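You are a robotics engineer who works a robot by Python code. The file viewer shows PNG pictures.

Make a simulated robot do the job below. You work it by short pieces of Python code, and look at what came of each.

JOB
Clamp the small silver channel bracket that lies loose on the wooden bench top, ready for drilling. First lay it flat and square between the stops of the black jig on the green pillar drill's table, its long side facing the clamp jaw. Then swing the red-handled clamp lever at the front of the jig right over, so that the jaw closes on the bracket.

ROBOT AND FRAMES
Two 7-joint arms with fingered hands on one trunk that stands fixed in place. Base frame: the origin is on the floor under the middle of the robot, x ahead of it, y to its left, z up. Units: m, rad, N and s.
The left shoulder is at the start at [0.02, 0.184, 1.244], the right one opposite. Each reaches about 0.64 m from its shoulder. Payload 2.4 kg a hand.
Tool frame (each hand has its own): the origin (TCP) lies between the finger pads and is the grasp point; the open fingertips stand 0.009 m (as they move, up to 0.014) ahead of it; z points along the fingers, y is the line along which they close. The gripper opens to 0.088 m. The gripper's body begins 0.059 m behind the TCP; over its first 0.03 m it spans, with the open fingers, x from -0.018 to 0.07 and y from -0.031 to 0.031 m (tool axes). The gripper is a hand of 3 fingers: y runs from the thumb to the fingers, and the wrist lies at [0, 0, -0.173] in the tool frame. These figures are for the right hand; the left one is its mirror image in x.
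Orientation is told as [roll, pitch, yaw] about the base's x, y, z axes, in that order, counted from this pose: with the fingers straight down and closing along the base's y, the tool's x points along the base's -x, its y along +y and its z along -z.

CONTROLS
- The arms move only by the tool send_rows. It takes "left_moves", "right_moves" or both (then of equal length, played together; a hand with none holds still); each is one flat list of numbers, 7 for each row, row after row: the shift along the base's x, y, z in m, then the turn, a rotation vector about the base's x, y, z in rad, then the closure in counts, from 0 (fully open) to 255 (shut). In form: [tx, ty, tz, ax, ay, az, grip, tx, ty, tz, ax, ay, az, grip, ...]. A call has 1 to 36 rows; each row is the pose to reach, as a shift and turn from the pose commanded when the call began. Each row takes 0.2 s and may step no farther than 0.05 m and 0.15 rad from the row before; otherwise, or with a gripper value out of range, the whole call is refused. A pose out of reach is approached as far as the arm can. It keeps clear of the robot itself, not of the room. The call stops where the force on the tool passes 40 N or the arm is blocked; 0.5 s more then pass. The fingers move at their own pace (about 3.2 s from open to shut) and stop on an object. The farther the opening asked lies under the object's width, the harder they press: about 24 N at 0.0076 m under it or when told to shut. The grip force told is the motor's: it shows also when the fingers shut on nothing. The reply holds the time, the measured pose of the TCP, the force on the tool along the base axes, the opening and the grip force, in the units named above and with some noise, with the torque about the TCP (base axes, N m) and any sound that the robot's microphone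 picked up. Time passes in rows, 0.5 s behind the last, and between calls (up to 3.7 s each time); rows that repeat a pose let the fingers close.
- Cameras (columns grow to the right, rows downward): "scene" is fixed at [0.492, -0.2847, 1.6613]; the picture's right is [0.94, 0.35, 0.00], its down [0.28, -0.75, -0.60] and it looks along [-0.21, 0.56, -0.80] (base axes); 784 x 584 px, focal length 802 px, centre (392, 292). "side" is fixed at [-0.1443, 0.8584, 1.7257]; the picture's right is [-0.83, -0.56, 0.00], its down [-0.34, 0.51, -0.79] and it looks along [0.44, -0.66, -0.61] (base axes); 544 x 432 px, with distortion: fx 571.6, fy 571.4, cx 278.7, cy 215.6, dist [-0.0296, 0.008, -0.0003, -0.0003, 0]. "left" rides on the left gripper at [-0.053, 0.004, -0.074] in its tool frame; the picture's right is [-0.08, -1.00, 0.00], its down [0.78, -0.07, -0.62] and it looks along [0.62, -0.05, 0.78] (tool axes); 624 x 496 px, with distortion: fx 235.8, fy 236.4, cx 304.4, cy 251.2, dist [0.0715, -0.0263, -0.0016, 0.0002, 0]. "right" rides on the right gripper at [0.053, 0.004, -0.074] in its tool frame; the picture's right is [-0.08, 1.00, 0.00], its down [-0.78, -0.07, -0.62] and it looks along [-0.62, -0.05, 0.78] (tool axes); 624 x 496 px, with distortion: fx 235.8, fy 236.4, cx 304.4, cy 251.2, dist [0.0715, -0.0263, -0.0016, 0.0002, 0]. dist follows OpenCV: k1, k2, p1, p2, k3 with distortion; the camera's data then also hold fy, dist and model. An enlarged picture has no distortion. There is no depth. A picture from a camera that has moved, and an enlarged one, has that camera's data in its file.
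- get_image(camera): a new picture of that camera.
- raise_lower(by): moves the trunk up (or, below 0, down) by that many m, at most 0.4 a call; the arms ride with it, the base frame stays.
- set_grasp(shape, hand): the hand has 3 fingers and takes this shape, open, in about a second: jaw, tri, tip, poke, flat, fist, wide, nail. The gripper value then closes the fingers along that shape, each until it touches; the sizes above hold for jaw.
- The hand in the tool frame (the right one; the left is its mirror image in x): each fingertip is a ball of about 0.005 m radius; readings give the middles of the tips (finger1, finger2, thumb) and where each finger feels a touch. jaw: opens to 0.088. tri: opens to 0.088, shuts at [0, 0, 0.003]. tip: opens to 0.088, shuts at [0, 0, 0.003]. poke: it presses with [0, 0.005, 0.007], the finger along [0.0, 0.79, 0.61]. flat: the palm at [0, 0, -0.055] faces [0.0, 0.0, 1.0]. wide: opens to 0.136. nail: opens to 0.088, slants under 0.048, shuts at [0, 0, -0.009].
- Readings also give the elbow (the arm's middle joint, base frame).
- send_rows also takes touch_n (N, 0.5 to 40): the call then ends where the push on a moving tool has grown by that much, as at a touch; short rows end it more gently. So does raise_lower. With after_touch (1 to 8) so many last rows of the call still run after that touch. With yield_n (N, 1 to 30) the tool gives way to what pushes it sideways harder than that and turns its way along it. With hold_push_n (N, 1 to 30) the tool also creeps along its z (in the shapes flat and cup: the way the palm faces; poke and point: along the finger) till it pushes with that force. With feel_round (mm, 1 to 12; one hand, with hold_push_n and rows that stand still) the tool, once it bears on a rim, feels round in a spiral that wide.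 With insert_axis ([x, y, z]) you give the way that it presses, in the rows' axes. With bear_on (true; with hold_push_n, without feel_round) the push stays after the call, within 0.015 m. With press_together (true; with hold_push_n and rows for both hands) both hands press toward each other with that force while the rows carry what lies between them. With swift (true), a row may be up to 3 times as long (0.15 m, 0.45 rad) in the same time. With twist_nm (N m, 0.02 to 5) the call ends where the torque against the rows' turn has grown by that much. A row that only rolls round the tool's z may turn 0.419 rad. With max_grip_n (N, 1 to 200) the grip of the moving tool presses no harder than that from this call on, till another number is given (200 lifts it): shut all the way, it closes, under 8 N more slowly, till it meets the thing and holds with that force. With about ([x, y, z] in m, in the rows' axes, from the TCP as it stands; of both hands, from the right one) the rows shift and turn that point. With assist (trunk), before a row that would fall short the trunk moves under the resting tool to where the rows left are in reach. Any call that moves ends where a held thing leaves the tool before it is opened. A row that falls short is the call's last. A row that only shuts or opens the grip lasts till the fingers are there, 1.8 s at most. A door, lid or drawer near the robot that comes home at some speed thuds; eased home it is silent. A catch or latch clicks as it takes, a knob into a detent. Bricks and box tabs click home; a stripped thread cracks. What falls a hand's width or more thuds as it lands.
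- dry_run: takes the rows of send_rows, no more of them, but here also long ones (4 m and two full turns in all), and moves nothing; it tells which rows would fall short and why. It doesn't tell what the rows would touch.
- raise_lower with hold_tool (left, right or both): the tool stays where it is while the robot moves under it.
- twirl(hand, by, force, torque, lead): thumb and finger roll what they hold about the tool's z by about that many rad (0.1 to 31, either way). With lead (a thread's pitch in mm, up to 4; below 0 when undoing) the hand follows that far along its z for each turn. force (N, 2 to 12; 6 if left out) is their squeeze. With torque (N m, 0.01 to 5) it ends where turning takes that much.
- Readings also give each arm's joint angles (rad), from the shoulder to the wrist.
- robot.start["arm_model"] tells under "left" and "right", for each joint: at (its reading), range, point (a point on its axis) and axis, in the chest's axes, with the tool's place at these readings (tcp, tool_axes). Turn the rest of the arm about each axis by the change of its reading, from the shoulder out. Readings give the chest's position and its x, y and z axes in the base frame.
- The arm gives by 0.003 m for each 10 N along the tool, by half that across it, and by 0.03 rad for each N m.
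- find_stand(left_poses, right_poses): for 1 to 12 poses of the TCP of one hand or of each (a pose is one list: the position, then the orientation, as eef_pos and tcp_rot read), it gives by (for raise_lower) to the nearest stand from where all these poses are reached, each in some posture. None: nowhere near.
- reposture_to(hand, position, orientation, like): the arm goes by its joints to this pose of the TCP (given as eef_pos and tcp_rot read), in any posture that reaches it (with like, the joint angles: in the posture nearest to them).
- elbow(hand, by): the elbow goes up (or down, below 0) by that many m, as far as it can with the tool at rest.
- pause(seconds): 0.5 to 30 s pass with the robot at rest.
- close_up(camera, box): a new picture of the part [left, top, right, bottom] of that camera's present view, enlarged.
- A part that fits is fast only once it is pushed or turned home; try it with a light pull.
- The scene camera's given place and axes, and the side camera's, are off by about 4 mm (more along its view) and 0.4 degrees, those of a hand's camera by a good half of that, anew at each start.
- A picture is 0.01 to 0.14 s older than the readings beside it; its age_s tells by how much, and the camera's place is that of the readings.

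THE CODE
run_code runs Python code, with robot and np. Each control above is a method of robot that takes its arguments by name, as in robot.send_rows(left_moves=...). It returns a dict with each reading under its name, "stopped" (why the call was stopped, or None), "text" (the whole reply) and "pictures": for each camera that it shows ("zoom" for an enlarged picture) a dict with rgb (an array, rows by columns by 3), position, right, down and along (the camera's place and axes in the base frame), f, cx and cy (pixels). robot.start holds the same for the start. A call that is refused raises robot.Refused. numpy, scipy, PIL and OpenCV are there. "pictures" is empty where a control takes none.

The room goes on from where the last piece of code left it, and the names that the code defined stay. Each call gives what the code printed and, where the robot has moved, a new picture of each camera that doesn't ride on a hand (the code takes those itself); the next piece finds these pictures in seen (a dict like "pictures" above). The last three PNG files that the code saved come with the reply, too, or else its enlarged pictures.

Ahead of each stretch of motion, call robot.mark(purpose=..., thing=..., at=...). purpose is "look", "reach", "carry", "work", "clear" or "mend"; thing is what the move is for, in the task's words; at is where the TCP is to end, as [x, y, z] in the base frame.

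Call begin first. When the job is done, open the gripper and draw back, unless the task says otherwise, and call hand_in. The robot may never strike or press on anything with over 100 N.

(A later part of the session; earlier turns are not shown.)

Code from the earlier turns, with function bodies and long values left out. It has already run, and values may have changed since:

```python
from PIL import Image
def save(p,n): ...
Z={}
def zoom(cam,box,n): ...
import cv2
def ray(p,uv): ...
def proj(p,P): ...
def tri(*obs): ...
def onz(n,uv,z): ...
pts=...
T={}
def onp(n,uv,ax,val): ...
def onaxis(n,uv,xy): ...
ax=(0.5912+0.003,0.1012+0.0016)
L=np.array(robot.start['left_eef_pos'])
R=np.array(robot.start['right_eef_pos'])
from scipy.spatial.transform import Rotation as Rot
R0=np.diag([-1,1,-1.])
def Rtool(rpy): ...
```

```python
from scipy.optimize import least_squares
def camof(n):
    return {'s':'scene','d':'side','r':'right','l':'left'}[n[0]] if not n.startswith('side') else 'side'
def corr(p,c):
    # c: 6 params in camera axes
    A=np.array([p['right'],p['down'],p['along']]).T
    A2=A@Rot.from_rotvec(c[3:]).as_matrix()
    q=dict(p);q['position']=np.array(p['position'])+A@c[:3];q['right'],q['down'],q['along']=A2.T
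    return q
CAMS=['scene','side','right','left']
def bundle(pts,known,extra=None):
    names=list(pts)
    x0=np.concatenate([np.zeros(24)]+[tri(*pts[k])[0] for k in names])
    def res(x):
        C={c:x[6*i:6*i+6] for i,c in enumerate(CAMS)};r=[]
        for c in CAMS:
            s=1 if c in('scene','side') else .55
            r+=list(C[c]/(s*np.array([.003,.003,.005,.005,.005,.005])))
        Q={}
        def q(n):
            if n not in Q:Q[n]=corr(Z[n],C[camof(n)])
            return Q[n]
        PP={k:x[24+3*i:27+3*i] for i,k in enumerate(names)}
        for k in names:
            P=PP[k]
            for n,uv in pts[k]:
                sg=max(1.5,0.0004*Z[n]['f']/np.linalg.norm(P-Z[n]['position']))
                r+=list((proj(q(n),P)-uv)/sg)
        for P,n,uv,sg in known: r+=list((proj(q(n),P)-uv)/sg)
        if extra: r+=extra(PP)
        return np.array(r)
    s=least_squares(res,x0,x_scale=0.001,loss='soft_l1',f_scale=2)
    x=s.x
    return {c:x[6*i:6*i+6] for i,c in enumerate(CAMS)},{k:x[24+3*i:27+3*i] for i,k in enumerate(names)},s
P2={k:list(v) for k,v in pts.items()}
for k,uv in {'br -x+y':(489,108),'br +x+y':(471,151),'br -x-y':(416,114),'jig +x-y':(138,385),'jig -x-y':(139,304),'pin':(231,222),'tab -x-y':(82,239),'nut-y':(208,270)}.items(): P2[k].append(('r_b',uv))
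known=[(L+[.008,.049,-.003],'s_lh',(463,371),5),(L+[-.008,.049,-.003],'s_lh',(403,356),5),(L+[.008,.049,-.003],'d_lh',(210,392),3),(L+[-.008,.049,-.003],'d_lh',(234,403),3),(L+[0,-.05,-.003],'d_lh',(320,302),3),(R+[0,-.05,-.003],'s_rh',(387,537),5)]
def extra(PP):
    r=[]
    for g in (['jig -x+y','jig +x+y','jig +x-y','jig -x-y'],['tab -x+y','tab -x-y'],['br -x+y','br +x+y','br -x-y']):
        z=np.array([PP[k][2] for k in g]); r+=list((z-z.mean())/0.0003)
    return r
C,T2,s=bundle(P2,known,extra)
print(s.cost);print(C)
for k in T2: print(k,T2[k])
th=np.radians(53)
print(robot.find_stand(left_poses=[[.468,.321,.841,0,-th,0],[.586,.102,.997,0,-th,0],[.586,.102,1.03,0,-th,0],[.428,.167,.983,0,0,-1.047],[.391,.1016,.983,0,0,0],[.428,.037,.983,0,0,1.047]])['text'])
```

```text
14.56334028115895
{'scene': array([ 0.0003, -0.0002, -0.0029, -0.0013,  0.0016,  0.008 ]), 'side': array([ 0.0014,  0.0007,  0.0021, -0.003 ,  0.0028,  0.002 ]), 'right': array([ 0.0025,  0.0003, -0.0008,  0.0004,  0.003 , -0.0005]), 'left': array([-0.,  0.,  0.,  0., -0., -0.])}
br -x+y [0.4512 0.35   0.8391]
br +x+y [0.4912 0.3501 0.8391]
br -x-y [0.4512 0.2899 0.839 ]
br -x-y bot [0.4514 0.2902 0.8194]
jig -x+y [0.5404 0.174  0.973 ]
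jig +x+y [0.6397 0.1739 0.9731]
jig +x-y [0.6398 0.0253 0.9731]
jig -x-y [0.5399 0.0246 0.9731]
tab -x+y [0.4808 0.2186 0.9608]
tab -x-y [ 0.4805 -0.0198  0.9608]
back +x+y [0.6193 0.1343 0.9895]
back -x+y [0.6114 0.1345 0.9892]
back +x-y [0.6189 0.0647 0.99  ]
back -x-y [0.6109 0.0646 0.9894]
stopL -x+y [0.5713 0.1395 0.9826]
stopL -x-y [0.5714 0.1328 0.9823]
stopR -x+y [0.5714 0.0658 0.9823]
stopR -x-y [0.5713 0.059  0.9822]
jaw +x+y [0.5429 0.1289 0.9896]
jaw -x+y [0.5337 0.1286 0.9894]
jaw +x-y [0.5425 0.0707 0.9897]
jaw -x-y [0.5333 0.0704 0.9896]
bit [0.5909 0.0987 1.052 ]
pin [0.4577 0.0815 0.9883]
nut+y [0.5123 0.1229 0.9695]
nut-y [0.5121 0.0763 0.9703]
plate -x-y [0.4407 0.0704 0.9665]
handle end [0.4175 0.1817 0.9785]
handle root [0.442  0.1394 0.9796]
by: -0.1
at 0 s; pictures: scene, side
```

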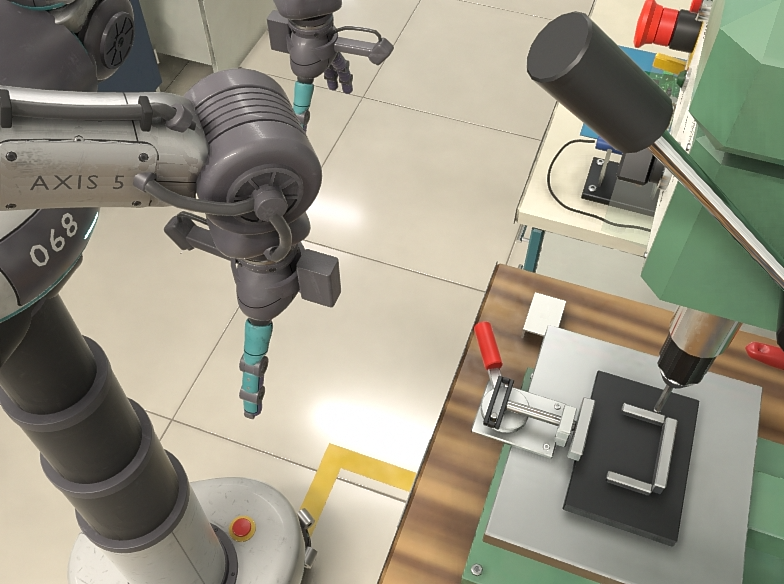

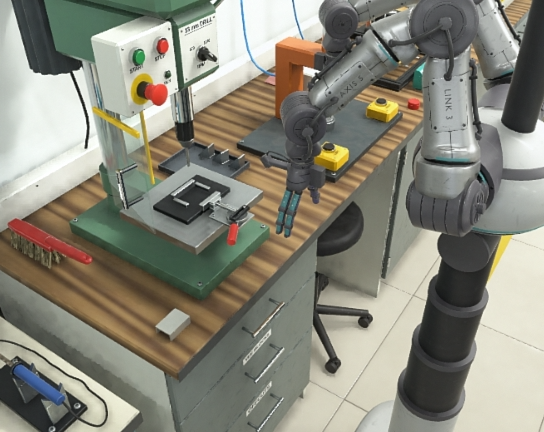

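```python
cmd={'p':np.array([0.2288,0.2315,1.161]),'R':Rot.identity(),'g':0}
def mkrows(poses):
    rows=[]
    for p,Rr,g in poses:
        rows+=list(np.array(p)-cmd['p'])+list((Rr*cmd['R'].inv()).as_rotvec())+[float(g)]
    return [float(v) for v in rows]
def ease(n): 
    t=np.arange(1,n+1)/n; return t*t*(3-2*t)
def line(p,Rr=None,g=None,n=8,ctrl=(),e=True):
    Rr=cmd['R'] if Rr is None else Rr; g=cmd['g'] if g is None else g
    rv=(Rr*cmd['R'].inv()).as_rotvec(); cp=[cmd['p']]+[np.array(c) for c in ctrl]+[np.array(p)]
    out=[]
    for s in (ease(n) if e else np.arange(1,n+1)/n):
        q=list(cp)
        while len(q)>1:q=[a*(1-s)+b*s for a,b in zip(q[:-1],q[1:])]
        out.append((q[0],Rot.from_rotvec(rv*s)*cmd['R'],cmd['g']+(g-cmd['g'])*s))
    return out
def show(r):
    print('\n'.join(l for l in r['text'].split('\n') if not l.startswith('right_')))
def go(poses,**kw):
    global last
    r=robot.send_rows(left_moves=mkrows(poses),**kw); last=r
    if r['stopped'] is None:
        cmd['p'],cmd['R'],cmd['g']=np.array(poses[-1][0]),poses[-1][1],poses[-1][2]
    else:
        cmd['p'],cmd['R']=np.array(r['left_eef_pos']),Rot.from_euler('xyz',r['left_tcp_rot']); print('STOPPED',r['stopped'])
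    show(r); return r
def dry(poses): 
    r=robot.dry_run(left_moves=mkrows(poses)); print(r['text']); return r
RG=Rot.from_euler('y',-th)
robot.mark(purpose='reach',thing='small silver channel bracket',at=[0.468,0.320,0.838])
r=robot.raise_lower(by=-0.12); print(r['text'])
cmd['p']=np.array(r['left_eef_pos'])
pre=line([0.452,0.320,0.885],RG,36,n=16,ctrl=[(0.37,0.31,1.0)])
d=dry(pre+[((0.468,0.320,0.838),RG,36),((0.462,0.31,1.03),RG,36),((0.56,0.10,1.03),RG,36),((0.587,0.10,1.01),RG,36),((0.587,0.10,0.992),RG,36)])
print({k:v for k,v in d.items() if k not in('text','pictures')})
```

```text
time_s: 2.0
left_eef_pos: [0.2307, 0.2318, 1.0421]
left_tcp_rot: [-0.001, -0.001, 0.0]
left_ft_force: [-0.1, -0.3, -0.2]
left_ft_torque: [-0.03, -0.05, -0.01]
left_gripper_width: 0.0879
left_grasp_force: 0.0
left_shape: jaw
left_fingertips: [[-0.0077, 0.0489, 0.0024], [0.0082, 0.0493, 0.0032], [0.0003, -0.0501, 0.004]]
left_joint angles: [2.958, -0.295, -0.408, 2.316, 0.471, -0.826, 0.867]
left_elbow: [0.0868, 0.1274, 1.3496]
right_eef_pos: [0.3236, -0.0362, 1.0927]
right_tcp_rot: [0.003, 0.0, -0.001]
right_ft_force: [0.2, -0.1, 0.4]
right_ft_torque: [-0.02, 0.0, -0.01]
right_gripper_width: 0.0878
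right_grasp_force: 0.2
right_shape: jaw
right_fingertips: [[0.0082, 0.0495, 0.0045], [-0.0079, 0.049, 0.0042], [-0.0001, -0.0502, 0.0033]]
right_joint angles: [2.616, 0.03, 0.684, 1.546, -0.367, -1.21, -0.833]
right_elbow: [0.1591, -0.1755, 1.3198]
trunk travel left (down, up): [-0.337, 0.493]
chest position: [-0.001, 0.001, 1.1235]
chest axes: [[1.0, 0.0, -0.0003], [0.0, 1.0, -0.0001], [0.0003, 0.0001, 1.0]]
every row is in reach
left fingertips at the last pose, as now bent (base frame): [[0.593, 0.148, 0.996], [0.583, 0.148, 0.983], [0.588, 0.049, 0.99]]
{'stopped': None, 'every row is in reach': '', 'left fingertips at the last pose, as now bent (base frame)': [[0.593, 0.148, 0.996], [0.583, 0.148, 0.983], [0.588, 0.049, 0.99]]}
at 2 s; pictures: scene, side
```

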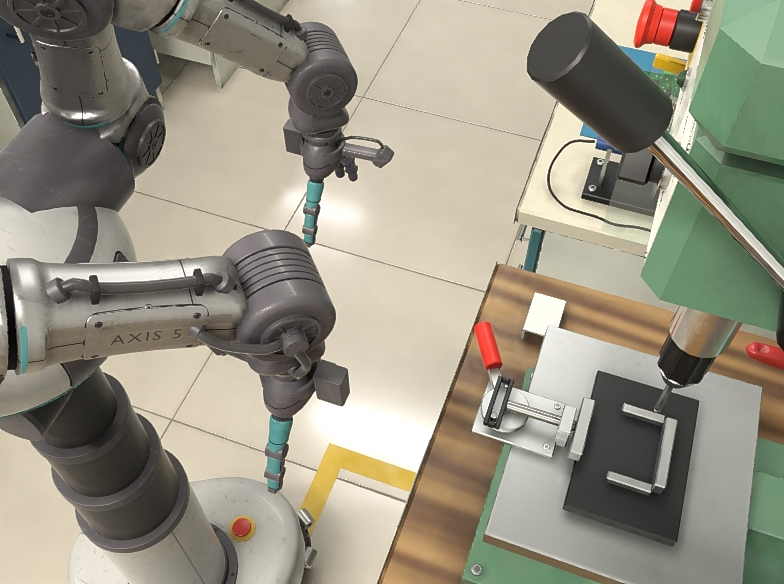

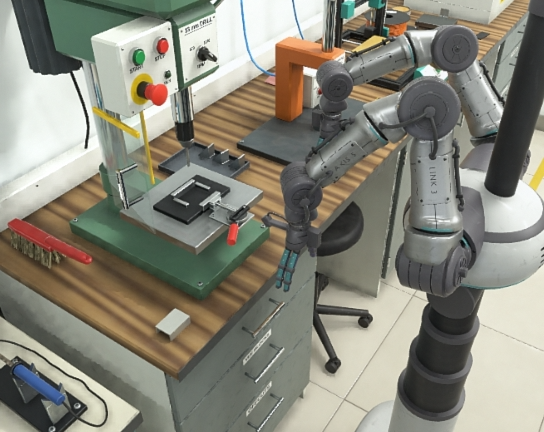

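```python
r=robot.set_grasp(shape='tip',hand='left'); show(r)
r=go(pre)
def hand(n):
    p=robot.get_image(camera='left')['pictures']['left']; Z[n]=p; save(p,n+'.png'); return p
p=hand('l1')
uv=np.array([proj(p,T2[k]) for k in ['br -x+y','br +x+y','br -x-y']]);print(uv)
c=proj(p,[.471,.32,.84]);zoom('left',[int(c[0]-125),int(c[1]-90),int(c[0]+125),int(c[1]+110)],'l1z');
c=proj(Z['side0'],[.46,.32,.87]);zoom('side',[int(c[0]-60),int(c[1]-48),int(c[0]+60),int(c[1]+48)],'d1z');
```

```text
time_s: 2.9
left_eef_pos: [0.2305, 0.2316, 1.0417]
left_tcp_rot: [-0.001, -0.001, 0.0]
left_ft_force: [-0.2, 0.0, -0.3]
left_ft_torque: [0.0, -0.02, -0.01]
left_gripper_width: 0.0879
left_grasp_force: 0.1
left_shape: tip
left_fingertips: [[-0.0077, 0.0489, 0.0024], [0.0082, 0.0493, 0.0032], [0.0003, -0.0501, 0.004]]
left_joint angles: [2.957, -0.293, -0.408, 2.316, 0.471, -0.824, 0.867]
left_elbow: [0.0868, 0.1274, 1.3496]
trunk travel left (down, up): [-0.337, 0.493]
chest position: [-0.0011, 0.0009, 1.1234]
chest axes: [[1.0, 0.0, -0.0002], [0.0, 1.0, 0.0], [0.0002, 0.0, 1.0]]
time_s: 6.4
left_eef_pos: [0.4505, 0.3183, 0.8851]
left_tcp_rot: [0.007, -0.926, -0.004]
left_ft_force: [-0.6, 0.0, 0.2]
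left_ft_torque: [0.0, -0.02, -0.01]
left_gripper_width: 0.0751
left_grasp_force: 0.1
left_shape: tip
left_fingertips: [[-0.008, 0.043, 0.0034], [0.0075, 0.0433, 0.0035], [-0.0002, -0.0447, 0.0027]]
left_joint angles: [1.868, 0.983, 0.527, 1.665, -0.037, 0.431, 0.531]
left_elbow: [0.163, 0.3748, 1.1447]
left joints allow a turn about the tool's z of: [6.283, -3.84]
trunk travel left (down, up): [-0.337, 0.493]
chest position: [-0.0009, 0.001, 1.1234]
chest axes: [[1.0, 0.0, -0.0003], [0.0, 1.0, 0.0], [0.0003, 0.0, 1.0]]
[[245.204  259.9885]
 [252.6191 195.2405]
 [350.5892 266.8983]]
l1z (497, 624, 3) {'position': array([0.4237, 0.3233, 0.9712]), 'right': array([ 0.0537, -0.9966,  0.0619]), 'down': array([-0.9653, -0.0676, -0.2522]), 'along': array([ 0.2556, -0.0462, -0.9657]), 'f': 594.1, 'cx': 322.6, 'cy': 275.0, 'age_s': 0.031}
d1z (435, 544, 3) {'position': array([-0.1443,  0.8584,  1.7257]), 'right': array([-0.8312, -0.556 ,  0.    ]), 'down': array([-0.3396,  0.5077, -0.7917]), 'along': array([ 0.4402, -0.6581, -0.6109]), 'f': 2574.4, 'cx': 731.3, 'cy': -227.3, 'age_s': 0.017}
at 6 s; pictures: scene, side, l1.png, l1z.png, d1z.png
```

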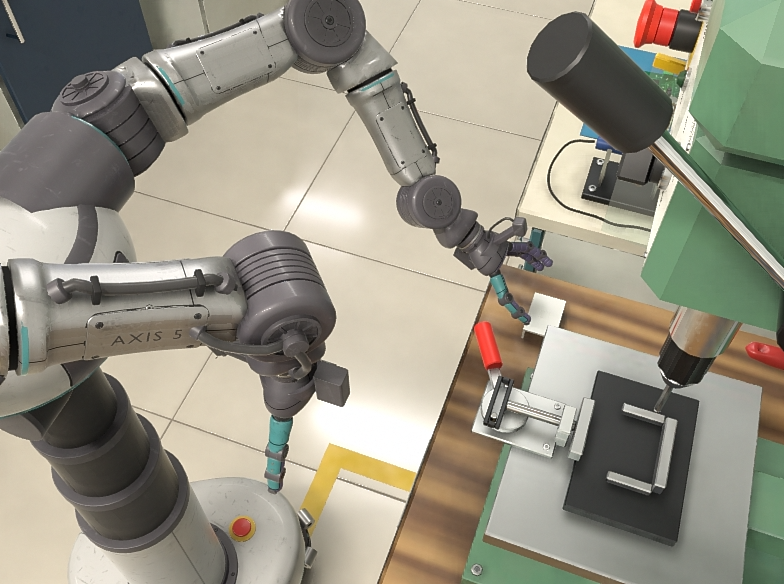

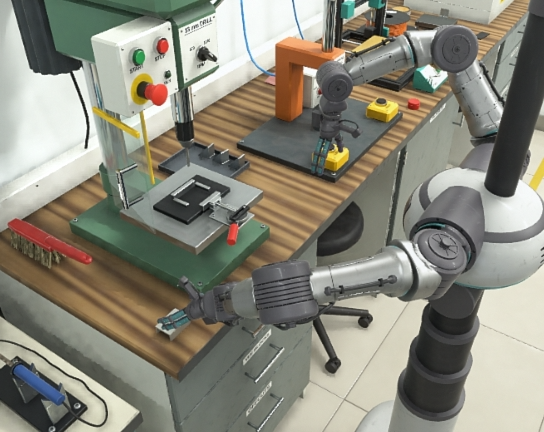

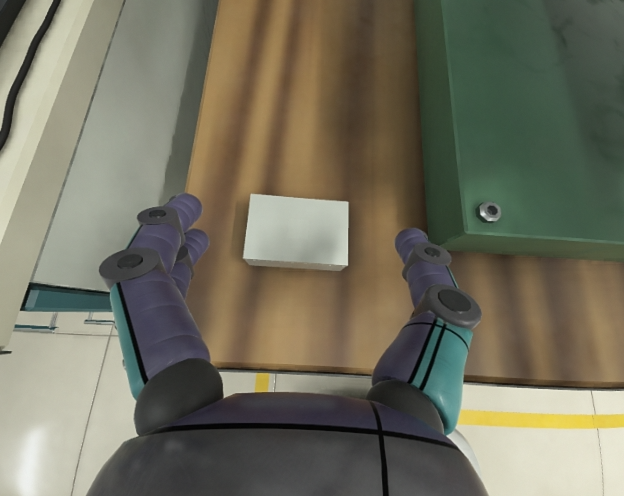

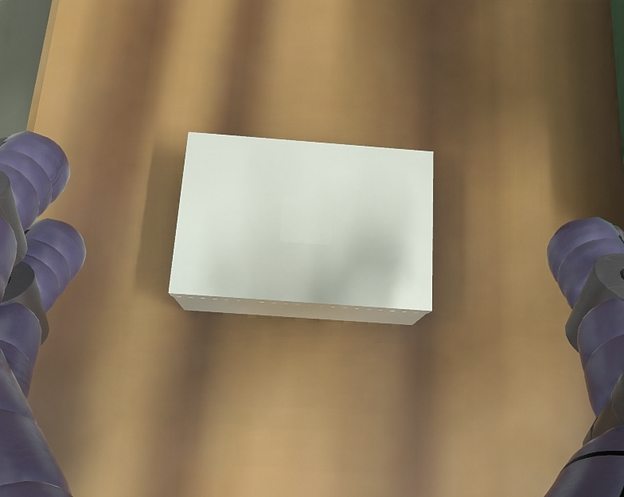

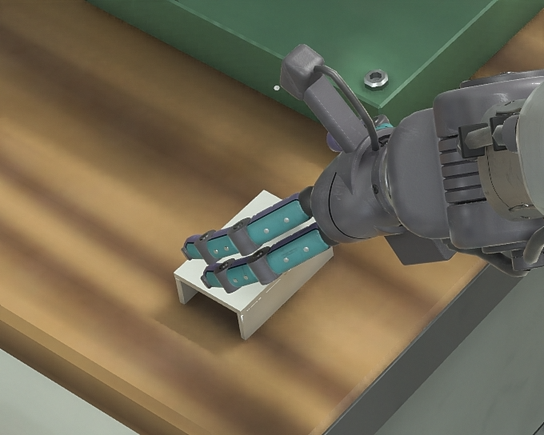

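```python
S1=dict(last)
def tips(r): return [np.array(r['left_eef_pos'])+Rtool(r['left_tcp_rot'])@t for t in r['left_fingertips']]
zoom('left',[140,170,460,290],'l1w')
zoom('scene',[470,210,600,345],'s1z')
def overlay(n,balls=(),P=(),C=None,out=None,sc=2):
    p=Z[n] if C is None else corr(Z[n],C[camof(n)])
    im=cv2.resize(np.ascontiguousarray(Z[n]['rgb']).astype('uint8'),None,fx=sc,fy=sc,interpolation=cv2.INTER_CUBIC)
    for b in balls:
        d=b-p['position'];d/=np.linalg.norm(d);a=np.cross(d,[0,1,0.3]);a/=np.linalg.norm(a);bb=np.cross(d,a)
        q=np.array([proj(p,b+.005*(a*np.cos(t)+bb*np.sin(t))) for t in np.linspace(0,6.283,40)])
        cv2.polylines(im,[((q+.5)*sc-.5).round().astype(np.int32)],True,(255,255,0),1)
    for b in P:
        q=((proj(p,b)+.5)*sc-.5).round().astype(int); cv2.drawMarker(im,(int(q[0]),int(q[1])),(255,0,0),cv2.MARKER_CROSS,9,1)
    Image.fromarray(im).save((out or n+'_o')+'.png')
for n in ['l1w','s1z','d1z']: overlay(n,tips(S1),[T2[k] for k in T2 if k.startswith('br')],C)
```

```text
l1w (497, 624, 3) {'position': array([0.4237, 0.3233, 0.9712]), 'right': array([ 0.0537, -0.9966,  0.0619]), 'down': array([-0.9653, -0.0676, -0.2522]), 'along': array([ 0.2556, -0.0462, -0.9657]), 'f': 472.1, 'cx': 320.3, 'cy': 289.9, 'age_s': 0.031}
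s1z (584, 784, 3) {'position': array([ 0.492 , -0.2847,  1.6613]), 'right': array([0.9362, 0.3515, 0.    ]), 'down': array([ 0.2818, -0.7507, -0.5975]), 'along': array([-0.21  ,  0.5594, -0.8018]), 'f': 3470.5, 'cx': -226.6, 'cy': 354.7, 'age_s': 0.041}
at 6 s; pictures: l1w_o.png, s1z_o.png, d1z_o.png
```

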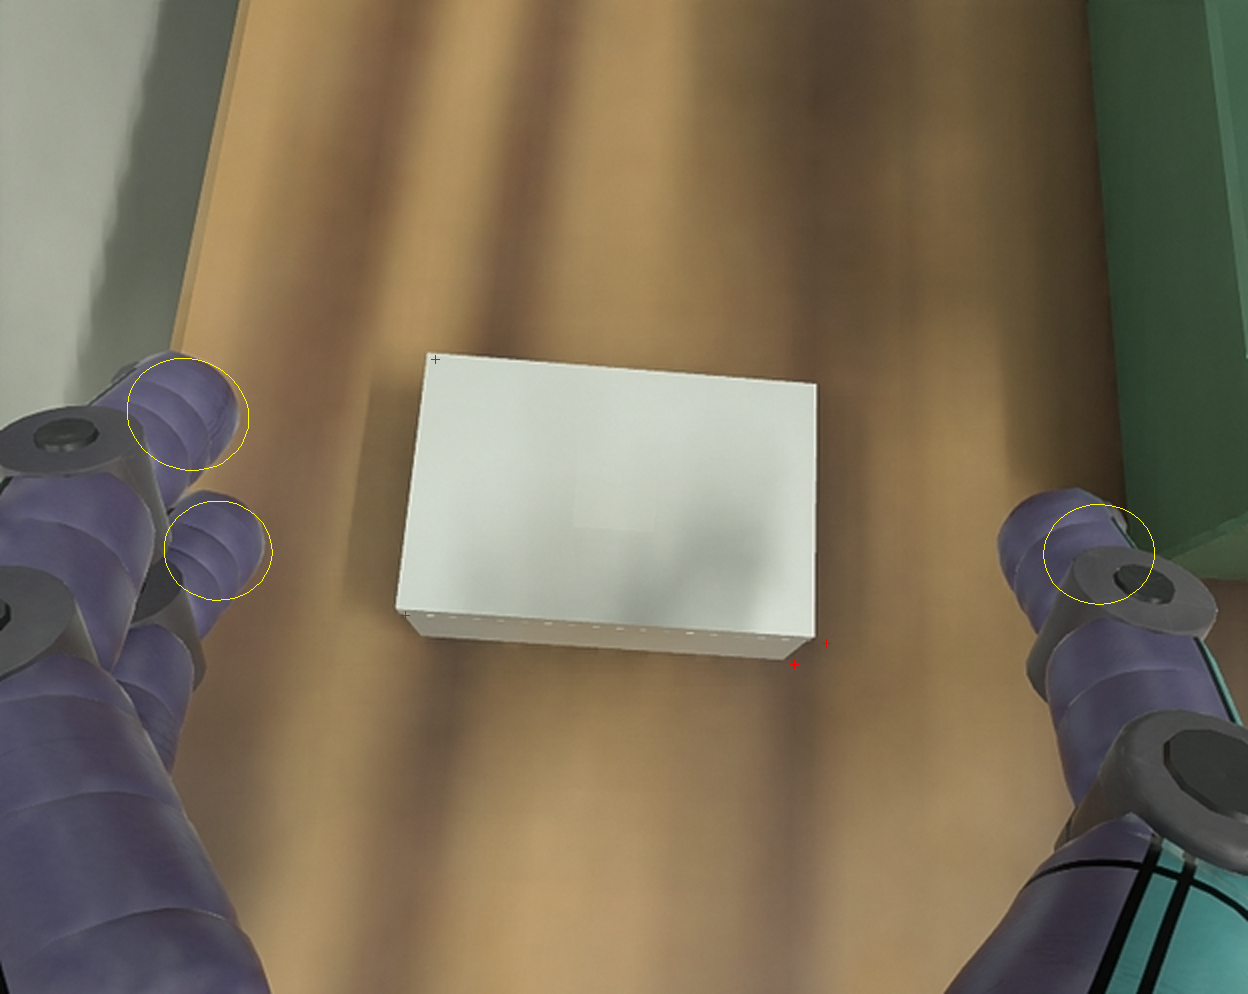

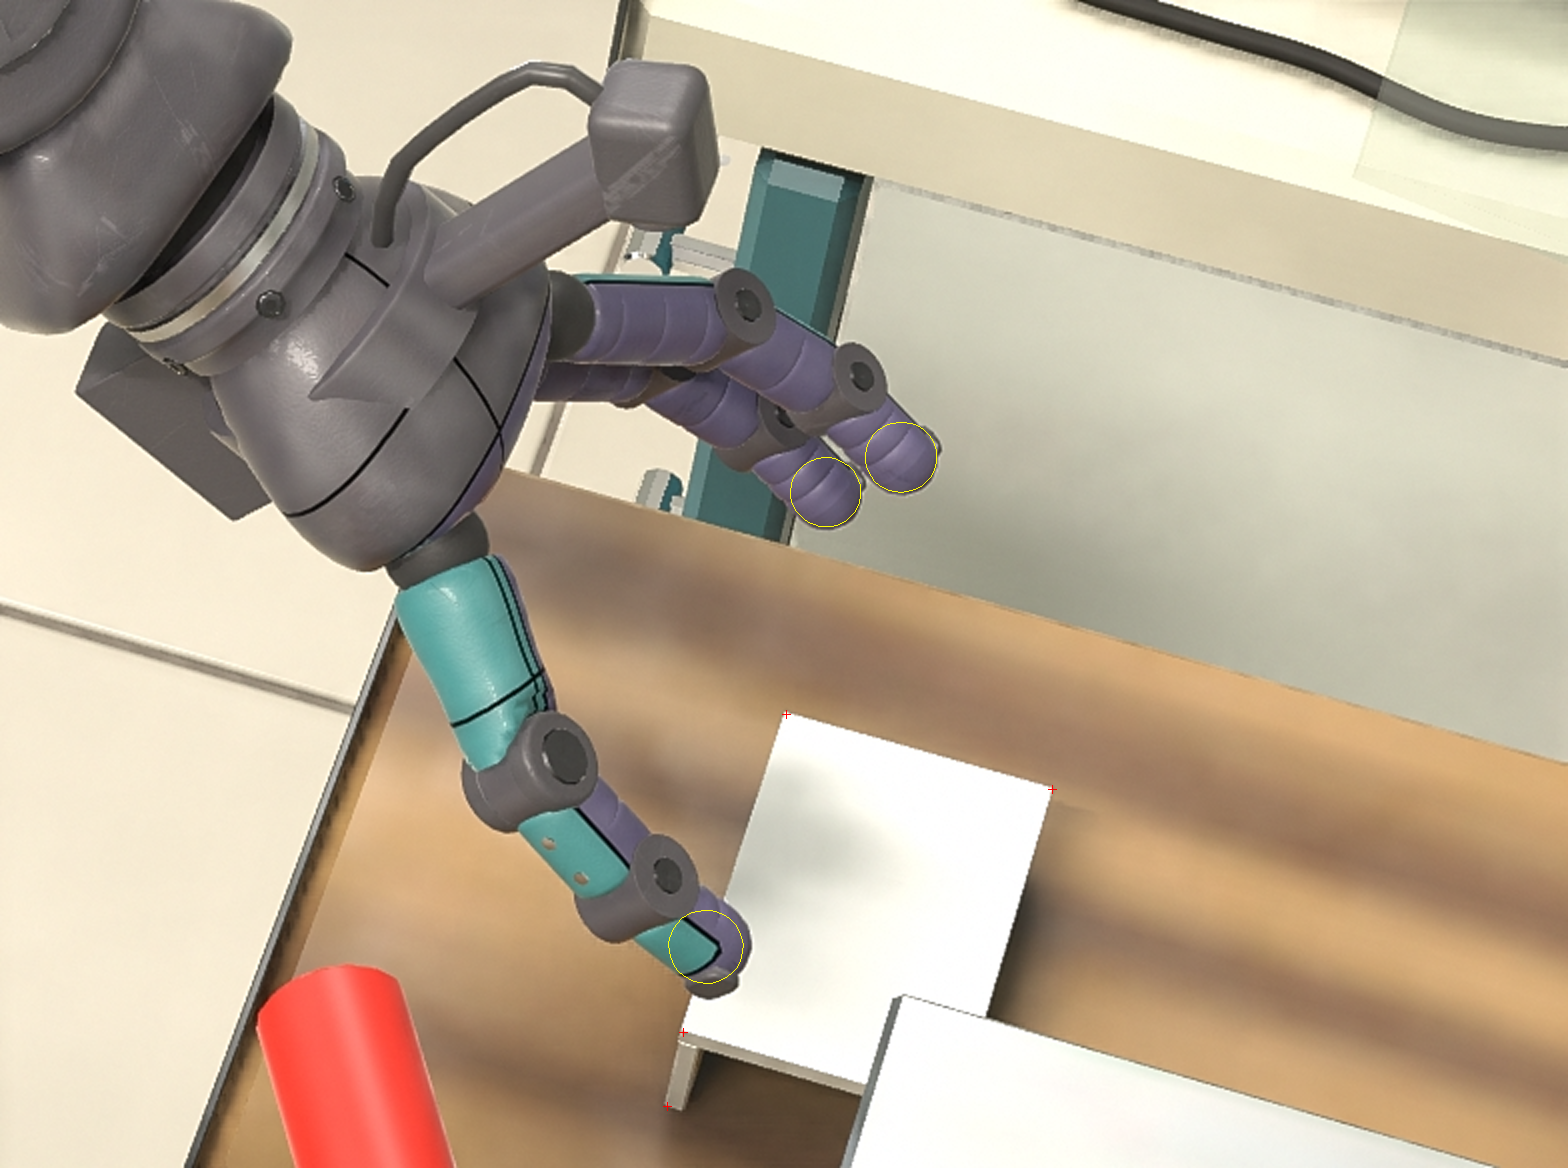

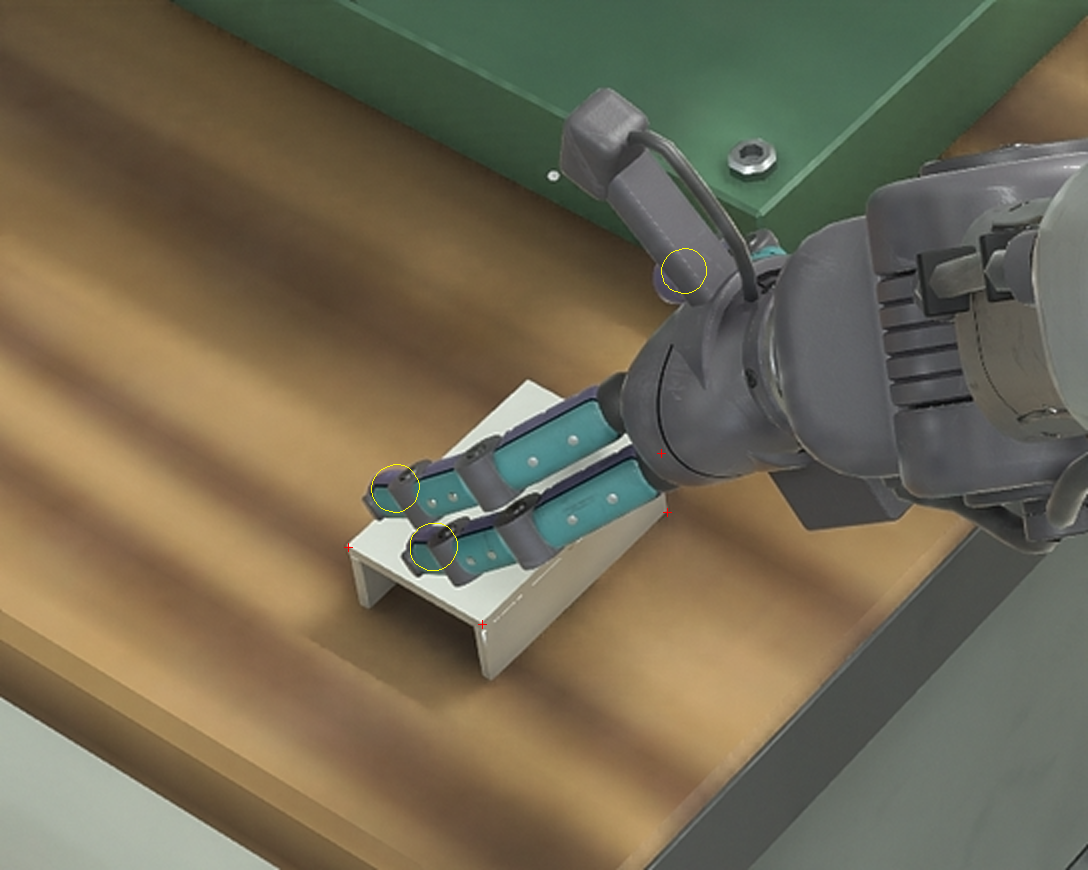

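```python
P2['br -x+y'].append(('l1z',(168.5,292)));P2['br +x+y'].append(('l1z',(188,132)));P2['br -x-y'].append(('l1z',(432,311)));P2['br -x-y bot'].append(('l1z',(413,325)))
P2['br +x-y']=[('d_br',(273,72)),('l1z',(433,152))]
P2['br -x+y bot']=[('d_br',(237,373)),('l1z',(184,310))]
P2['basenut']=[('d1z',(375.5,76)),('l1',(489,211))]
tp=tips(S1)
known+=[(tp[0],'s1z',(450.5,229),3),(tp[1],'s1z',(413,246.5),3),(tp[0],'l1w',(88.5,203.5),4),(tp[1],'l1w',(104.5,270),4),(tp[2],'s1z',(355,471),5),(tp[2],'l1w',(531,272),10)]
def extra(PP):
    r=[]
    for g in (['jig -x+y','jig +x+y','jig +x-y','jig -x-y'],['tab -x+y','tab -x-y'],['br -x+y','br +x+y','br -x-y','br +x-y']):
        z=np.array([PP[k][2] for k in g]); r+=list((z-z.mean())/0.0003)
    return r
C,T2,s=bundle(P2,known,extra)
print(s.cost);print(C)
for k in T2: print(k,T2[k])
def tric(*obs):
    A=np.zeros((3,3));b=np.zeros(3);rs=[]
    for n,uv in obs:
        o,d=ray(corr(Z[n],C[camof(n)]),uv); M=np.eye(3)-np.outer(d,d);A+=M;b+=M@o;rs.append((o,M))
    P=np.linalg.solve(A,b)
    return P,np.array([np.linalg.norm(M@(P-o)) for o,M in rs])
def onc(n,uv,val,ax=2):
    o,d=ray(corr(Z[n],C[camof(n)]),uv); return o+d*(val-o[ax])/d[ax]
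E=np.array(S1['left_eef_pos']);RT=Rtool(S1['left_tcp_rot'])
for k,o in {'f1':(('s1z',(450.5,229)),('l1w',(88.5,203.5))),'f2':(('s1z',(413,246.5)),('l1w',(104.5,270))),'th':(('s1z',(355,471)),('l1w',(531,272)),('d1z',(339,140)))}.items():
    P,e=tric(*o);print(k,P,RT.T@(P-E),e)
print('cam front',onc('s1z',(359,75),E[1]+.004,1)-E,onc('s1z',(353,38),E[1]+.012,1)-E,onc('s1z',(350,108),E[1]-.004,1)-E)
print('box low',onc('d1z',(403,265),E[1]+.006,1)-E,onc('s1z',(117,260),E[1]-.009,1)-E)
```

```text
17.384800826987114
{'scene': array([ 0.0001,  0.0001, -0.0027, -0.0009,  0.0017,  0.0084]), 'side': array([ 0.0012,  0.0005,  0.0026, -0.0032,  0.0031,  0.0021]), 'right': array([ 0.0025,  0.0002, -0.0008,  0.0005,  0.003 , -0.0003]), 'left': array([ 0.0014,  0.0009, -0.0013, -0.0002,  0.0009, -0.0009])}
br -x+y [0.4511 0.35   0.8393]
br +x+y [0.4911 0.35   0.8394]
br -x-y [0.451  0.2897 0.8392]
br -x-y bot [0.4512 0.2901 0.8196]
jig -x+y [0.5402 0.1739 0.973 ]
jig +x+y [0.6395 0.1738 0.9731]
jig +x-y [0.6395 0.0252 0.9731]
jig -x-y [0.5396 0.0246 0.9731]
tab -x+y [0.4807 0.2185 0.9608]
tab -x-y [ 0.4802 -0.0198  0.9608]
back +x+y [0.6191 0.1342 0.9895]
back -x+y [0.6112 0.1344 0.9892]
back +x-y [0.6187 0.0646 0.9899]
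back -x-y [0.6106 0.0645 0.9894]
stopL -x+y [0.5711 0.1395 0.9826]
stopL -x-y [0.5712 0.1327 0.9823]
stopR -x+y [0.5711 0.0657 0.9823]
stopR -x-y [0.5711 0.0589 0.9822]
jaw +x+y [0.5426 0.1288 0.9896]
jaw -x+y [0.5335 0.1286 0.9894]
jaw +x-y [0.5423 0.0706 0.9897]
jaw -x-y [0.5331 0.0703 0.9896]
bit [0.5906 0.0986 1.0519]
pin [0.4575 0.0815 0.9883]
nut+y [0.512  0.1228 0.9696]
nut-y [0.5119 0.0763 0.9703]
plate -x-y [0.4405 0.0704 0.9665]
handle end [0.4174 0.1817 0.9786]
handle root [0.4418 0.1393 0.9797]
br +x-y [0.4913 0.2896 0.8393]
br -x+y bot [0.4512 0.3497 0.8197]
basenut [0.4835 0.2163 0.8559]
f1 [0.4581 0.3616 0.8891] [-0.0076  0.0433  0.0038] [0.0001 0.0001]
f2 [0.4489 0.3617 0.877 ] [0.0076 0.0434 0.0037] [0. 0.]
th [0.453  0.2751 0.8824] [ 0.0006 -0.0432  0.0035] [0.0002 0.0006 0.0006]
cam front [-0.0223  0.004   0.1009] [-0.0265  0.012   0.1052] [-0.0221 -0.004   0.0967]
box low [-0.076   0.006   0.0086] [-0.0769 -0.009   0.0155]
at 6 s; pictures: none, as the robot has not moved
```

```python
RP=RG*Rot.from_euler('z',-np.radians(6.0))
off=RP.as_matrix()@R0@np.array([0.004,0,0.0035])
G=np.array([0.4711,0.3198,0.8368])-off; print(G,off,RP.as_euler('xyz'))
cmd['p']=np.array(last['left_eef_pos'])
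robot.mark(purpose='reach',thing='small silver channel bracket',at=G.tolist())
r=go(line(G,RP,44,n=8,ctrl=[G+[-0.002,0,0.025]]),touch_n=5)
print(np.array(tips(r)))
S2=dict(r)
zoom('left',[140,150,460,330],'l2w')
zoom('scene',[485,255,585,355],'s2z')
zoom('side',[140,290,210,346],'d2z')
for n in ['l2w','s2z','d2z']: overlay(n,tips(r),[],C,sc=1)
```

```text
[0.4707 0.3194 0.8421] [ 0.0004  0.0004 -0.0053] [ 0.1378 -0.9178 -0.1729]
time_s: 8.9
left_eef_pos: [0.4719, 0.3224, 0.8407]
left_tcp_rot: [0.141, -0.921, -0.171]
left_ft_force: [-0.7, -0.6, 0.8]
left_ft_torque: [0.04, 0.01, -0.01]
left_gripper_width: 0.0728
left_grasp_force: 0.0
left_shape: tip
left_fingertips: [[-0.0082, 0.0414, 0.0042], [0.0085, 0.041, 0.0036], [0.0001, -0.0411, 0.0032]]
left_joint angles: [1.585, 0.887, 0.696, 1.401, -0.222, 0.368, 0.613]
left_elbow: [0.1834, 0.3597, 1.1038]
left joints allow a turn about the tool's z of: [6.283, -4.189]
trunk travel left (down, up): [-0.337, 0.493]
chest position: [-0.001, 0.0011, 1.1234]
chest axes: [[1.0, 0.0, -0.0003], [0.0, 1.0, -0.0002], [0.0003, 0.0002, 1.0]]
[[0.4826 0.3628 0.8482]
 [0.4721 0.3641 0.8353]
 [0.472  0.2815 0.8352]]
l2w (497, 624, 3) {'position': array([0.4447, 0.3204, 0.9268]), 'right': array([-0.0095, -0.9998, -0.0158]), 'down': array([-0.9667,  0.0133, -0.2556]), 'along': array([ 0.2558,  0.0129, -0.9666]), 'f': 471.8, 'cx': 320.3, 'cy': 269.7, 'age_s': 0.025}
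s2z (584, 784, 3) {'position': array([ 0.492 , -0.2847,  1.6613]), 'right': array([0.9362, 0.3515, 0.    ]), 'down': array([ 0.2818, -0.7507, -0.5975]), 'along': array([-0.21  ,  0.5594, -0.8018]), 'f': 4685.2, 'cx': -443.1, 'cy': 216.1, 'age_s': 0.035}
d2z (435, 544, 3) {'position': array([-0.1443,  0.8584,  1.7257]), 'right': array([-0.8312, -0.556 ,  0.    ]), 'down': array([-0.3396,  0.5077, -0.7917]), 'along': array([ 0.4402, -0.6581, -0.6109]), 'f': 4413.8, 'cx': 1074.7, 'cy': -575.6, 'age_s': 0.044}
at 9 s; pictures: scene, side, l2w_o.png, s2z_o.png, d2z_o.png
```

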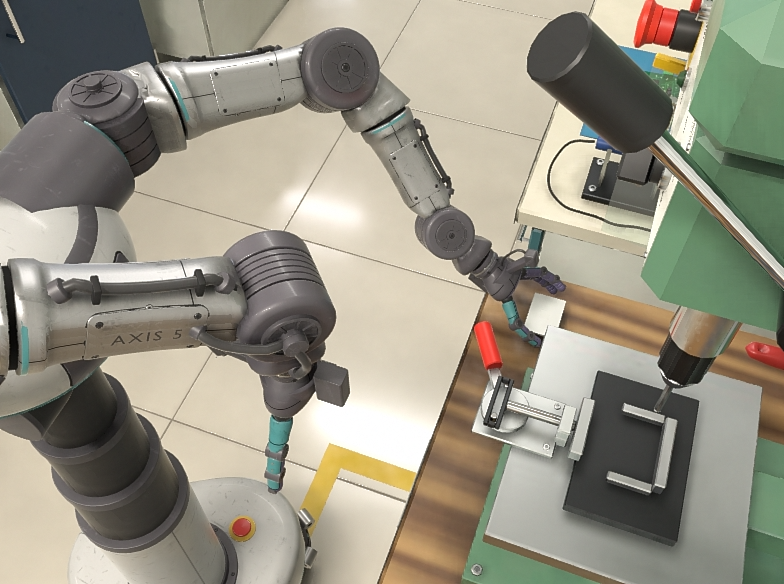

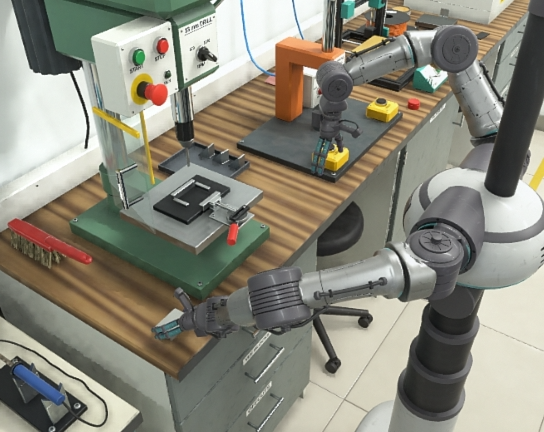

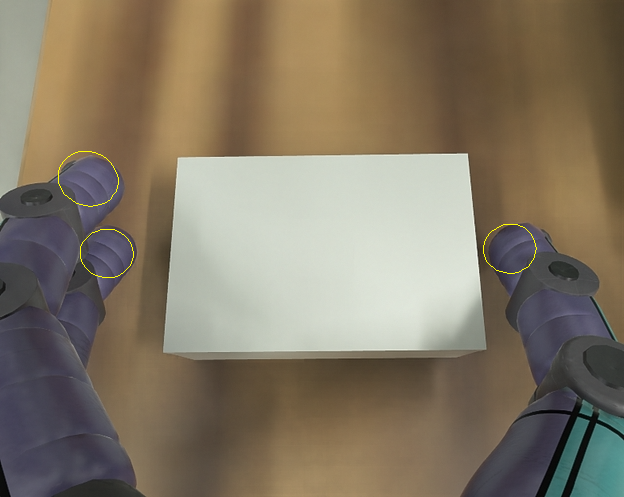

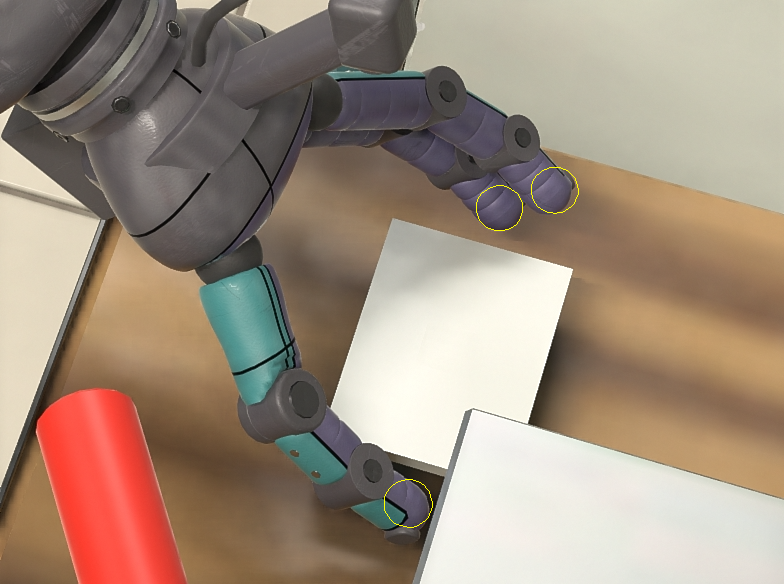

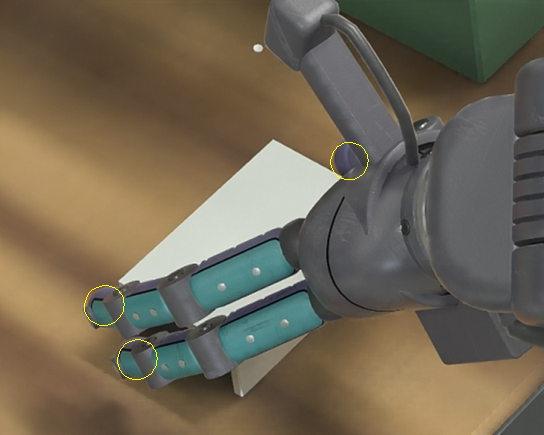

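```python
cmd['p']=G+np.array([0.0015,0.0017,-0.0001])
G2=cmd['p']+[-0.001,-0.0025,0.0018]
r=go([(G2,RP,50),(G2,RP,62),(G2,RP,76),(G2,RP,90),(G2,RP,106),(G2,RP,106)],max_grip_n=12)
print(np.array(tips(r)))
S3=dict(r)
zoom('left',[140,150,460,330],'l3w')
zoom('scene',[485,255,585,355],'s3z')
zoom('side',[140,290,210,346],'d3z')
for n in ['l3w','s3z','d3z']: overlay(n,tips(r),[T2[k] for k in T2 if k.startswith('br')],C,sc=1)
```

```text
time_s: 11.3
left_eef_pos: [0.4715, 0.319, 0.8432]
left_tcp_rot: [0.141, -0.921, -0.171]
left_ft_force: [-0.3, 0.1, 0.4]
left_mean force: [0.11, 0.03, 0.0]
left_ft_torque: [-0.01, 0.0, 0.01]
left_gripper_width: 0.0501
left_grasp_force: 1.8
left_shape: tip
left_fingertips: [[-0.0075, 0.0247, 0.0034], [0.0083, 0.0336, 0.0031], [0.0006, -0.0328, 0.0027]]
left_touch: [-, [0.0064, 0.0316, 0.0034], [0.0011, -0.0288, 0.0021]]
left_joint angles: [1.599, 0.885, 0.684, 1.421, -0.208, 0.38, 0.604]
left_elbow: [0.1844, 0.3562, 1.1085]
left joints allow a turn about the tool's z of: [6.283, -4.189]
trunk travel left (down, up): [-0.337, 0.493]
chest position: [-0.001, 0.0011, 1.1234]
chest axes: [[1.0, 0.0, -0.0003], [0.0, 1.0, -0.0001], [0.0003, 0.0001, 1.0]]
[[0.4801 0.3428 0.8492]
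 [0.471  0.3533 0.8376]
 [0.4714 0.2864 0.8383]]
l3w (497, 624, 3) {'position': array([0.4434, 0.3183, 0.9278]), 'right': array([-0.0098, -0.9998, -0.0157]), 'down': array([-0.9666,  0.0134, -0.2561]), 'along': array([ 0.2563,  0.0127, -0.9665]), 'f': 471.8, 'cx': 320.3, 'cy': 269.7, 'age_s': 0.03}
s3z (584, 784, 3) {'position': array([ 0.492 , -0.2847,  1.6613]), 'right': array([0.9362, 0.3515, 0.    ]), 'down': array([ 0.2818, -0.7507, -0.5975]), 'along': array([-0.21  ,  0.5594, -0.8018]), 'f': 4685.2, 'cx': -443.1, 'cy': 216.1, 'age_s': 0.039}
d3z (435, 544, 3) {'position': array([-0.1443,  0.8584,  1.7257]), 'right': array([-0.8312, -0.556 ,  0.    ]), 'down': array([-0.3396,  0.5077, -0.7917]), 'along': array([ 0.4402, -0.6581, -0.6109]), 'f': 4413.8, 'cx': 1074.7, 'cy': -575.6, 'age_s': 0.015}
at 11 s; pictures: scene, side, l3w_o.png, s3z_o.png, d3z_o.png
```

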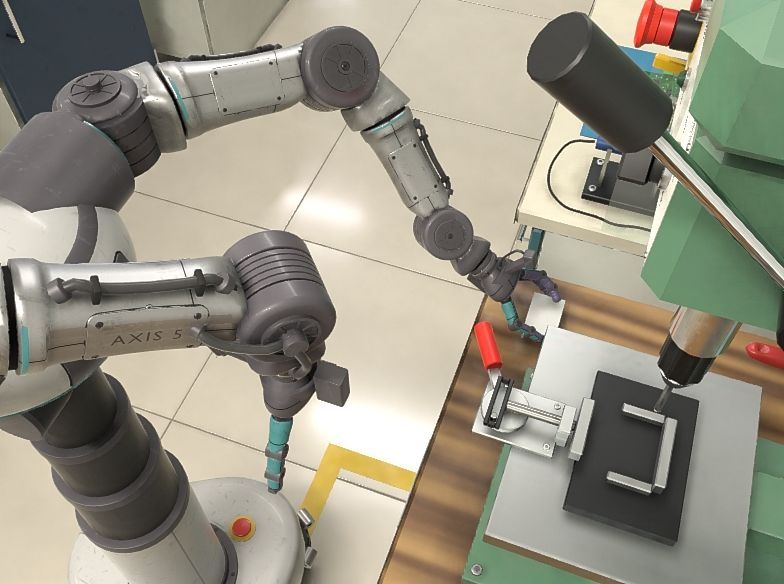

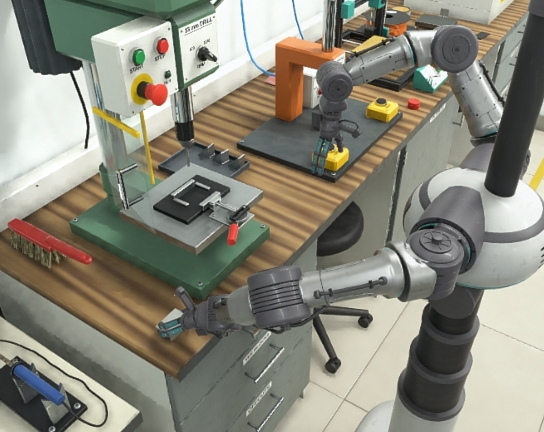

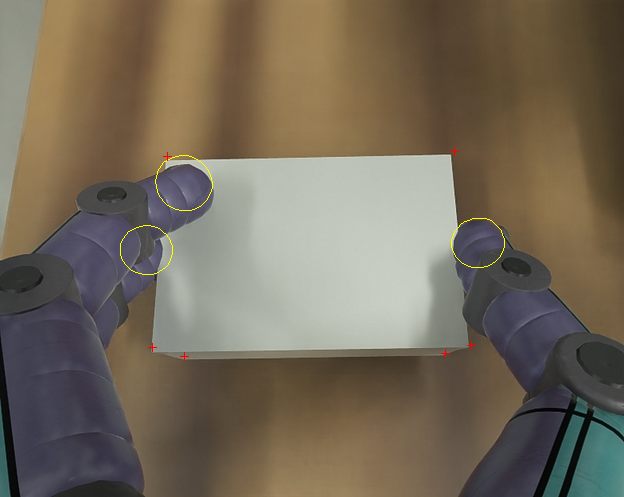

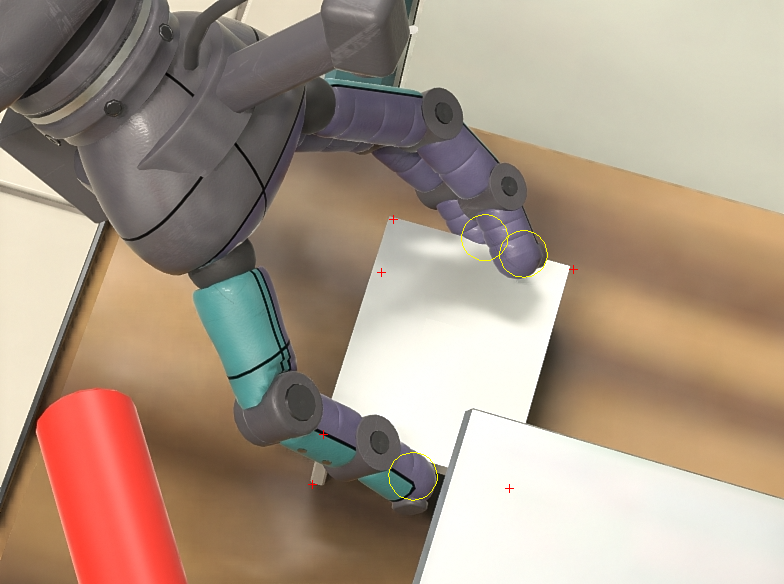

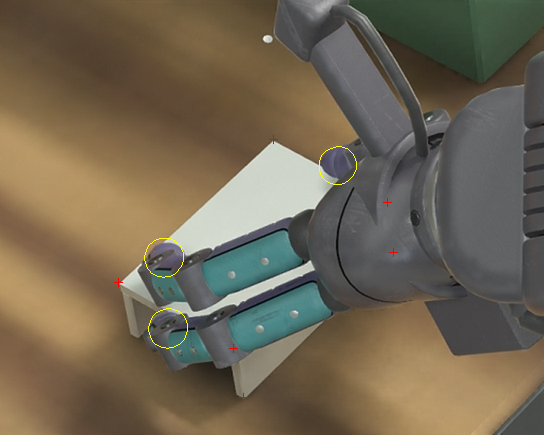

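```python
r=go([(G2,RP,140)],max_grip_n=12)
print(np.array(tips(r)))
zoom('left',[140,150,460,330],'l3w')
zoom('scene',[485,255,585,355],'s3z')
```

```text
time_s: 12.1
left_eef_pos: [0.4715, 0.319, 0.8432]
left_tcp_rot: [0.141, -0.921, -0.171]
left_ft_force: [0.7, 0.1, -0.2]
left_mean force: [-0.35, 0.04, -0.13]
left_ft_torque: [0.0, -0.02, 0.0]
left_gripper_width: 0.045
left_grasp_force: 11.9
left_shape: tip
left_fingertips: [[-0.008, 0.0143, 0.0019], [0.0085, 0.0353, 0.0032], [-0.0001, -0.0295, 0.0027]]
left_touch: [-, [0.0069, 0.033, 0.0029], [-0.0003, -0.0268, 0.0041]]
left_joint angles: [1.599, 0.885, 0.684, 1.421, -0.208, 0.38, 0.604]
left_elbow: [0.1844, 0.3562, 1.1085]
left joints allow a turn about the tool's z of: [6.283, -4.189]
trunk travel left (down, up): [-0.337, 0.493]
chest position: [-0.001, 0.0011, 1.1234]
chest axes: [[1.0, 0.0, -0.0003], [0.0, 1.0, -0.0001], [0.0003, 0.0001, 1.0]]
[[0.4786 0.3324 0.8496]
 [0.471  0.355  0.8375]
 [0.472  0.2897 0.8392]]
l3w (497, 624, 3) {'position': array([0.4435, 0.3183, 0.9278]), 'right': array([-0.0098, -0.9998, -0.0157]), 'down': array([-0.9666,  0.0134, -0.2562]), 'along': array([ 0.2563,  0.0127, -0.9665]), 'f': 471.8, 'cx': 320.3, 'cy': 269.7, 'age_s': 0.043}
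s3z (584, 784, 3) {'position': array([ 0.492 , -0.2847,  1.6613]), 'right': array([0.9362, 0.3515, 0.    ]), 'down': array([ 0.2818, -0.7507, -0.5975]), 'along': array([-0.21  ,  0.5594, -0.8018]), 'f': 4685.2, 'cx': -443.1, 'cy': 216.1, 'age_s': 0.019}
at 12 s; pictures: scene, side, l3w.png, s3z.png
```

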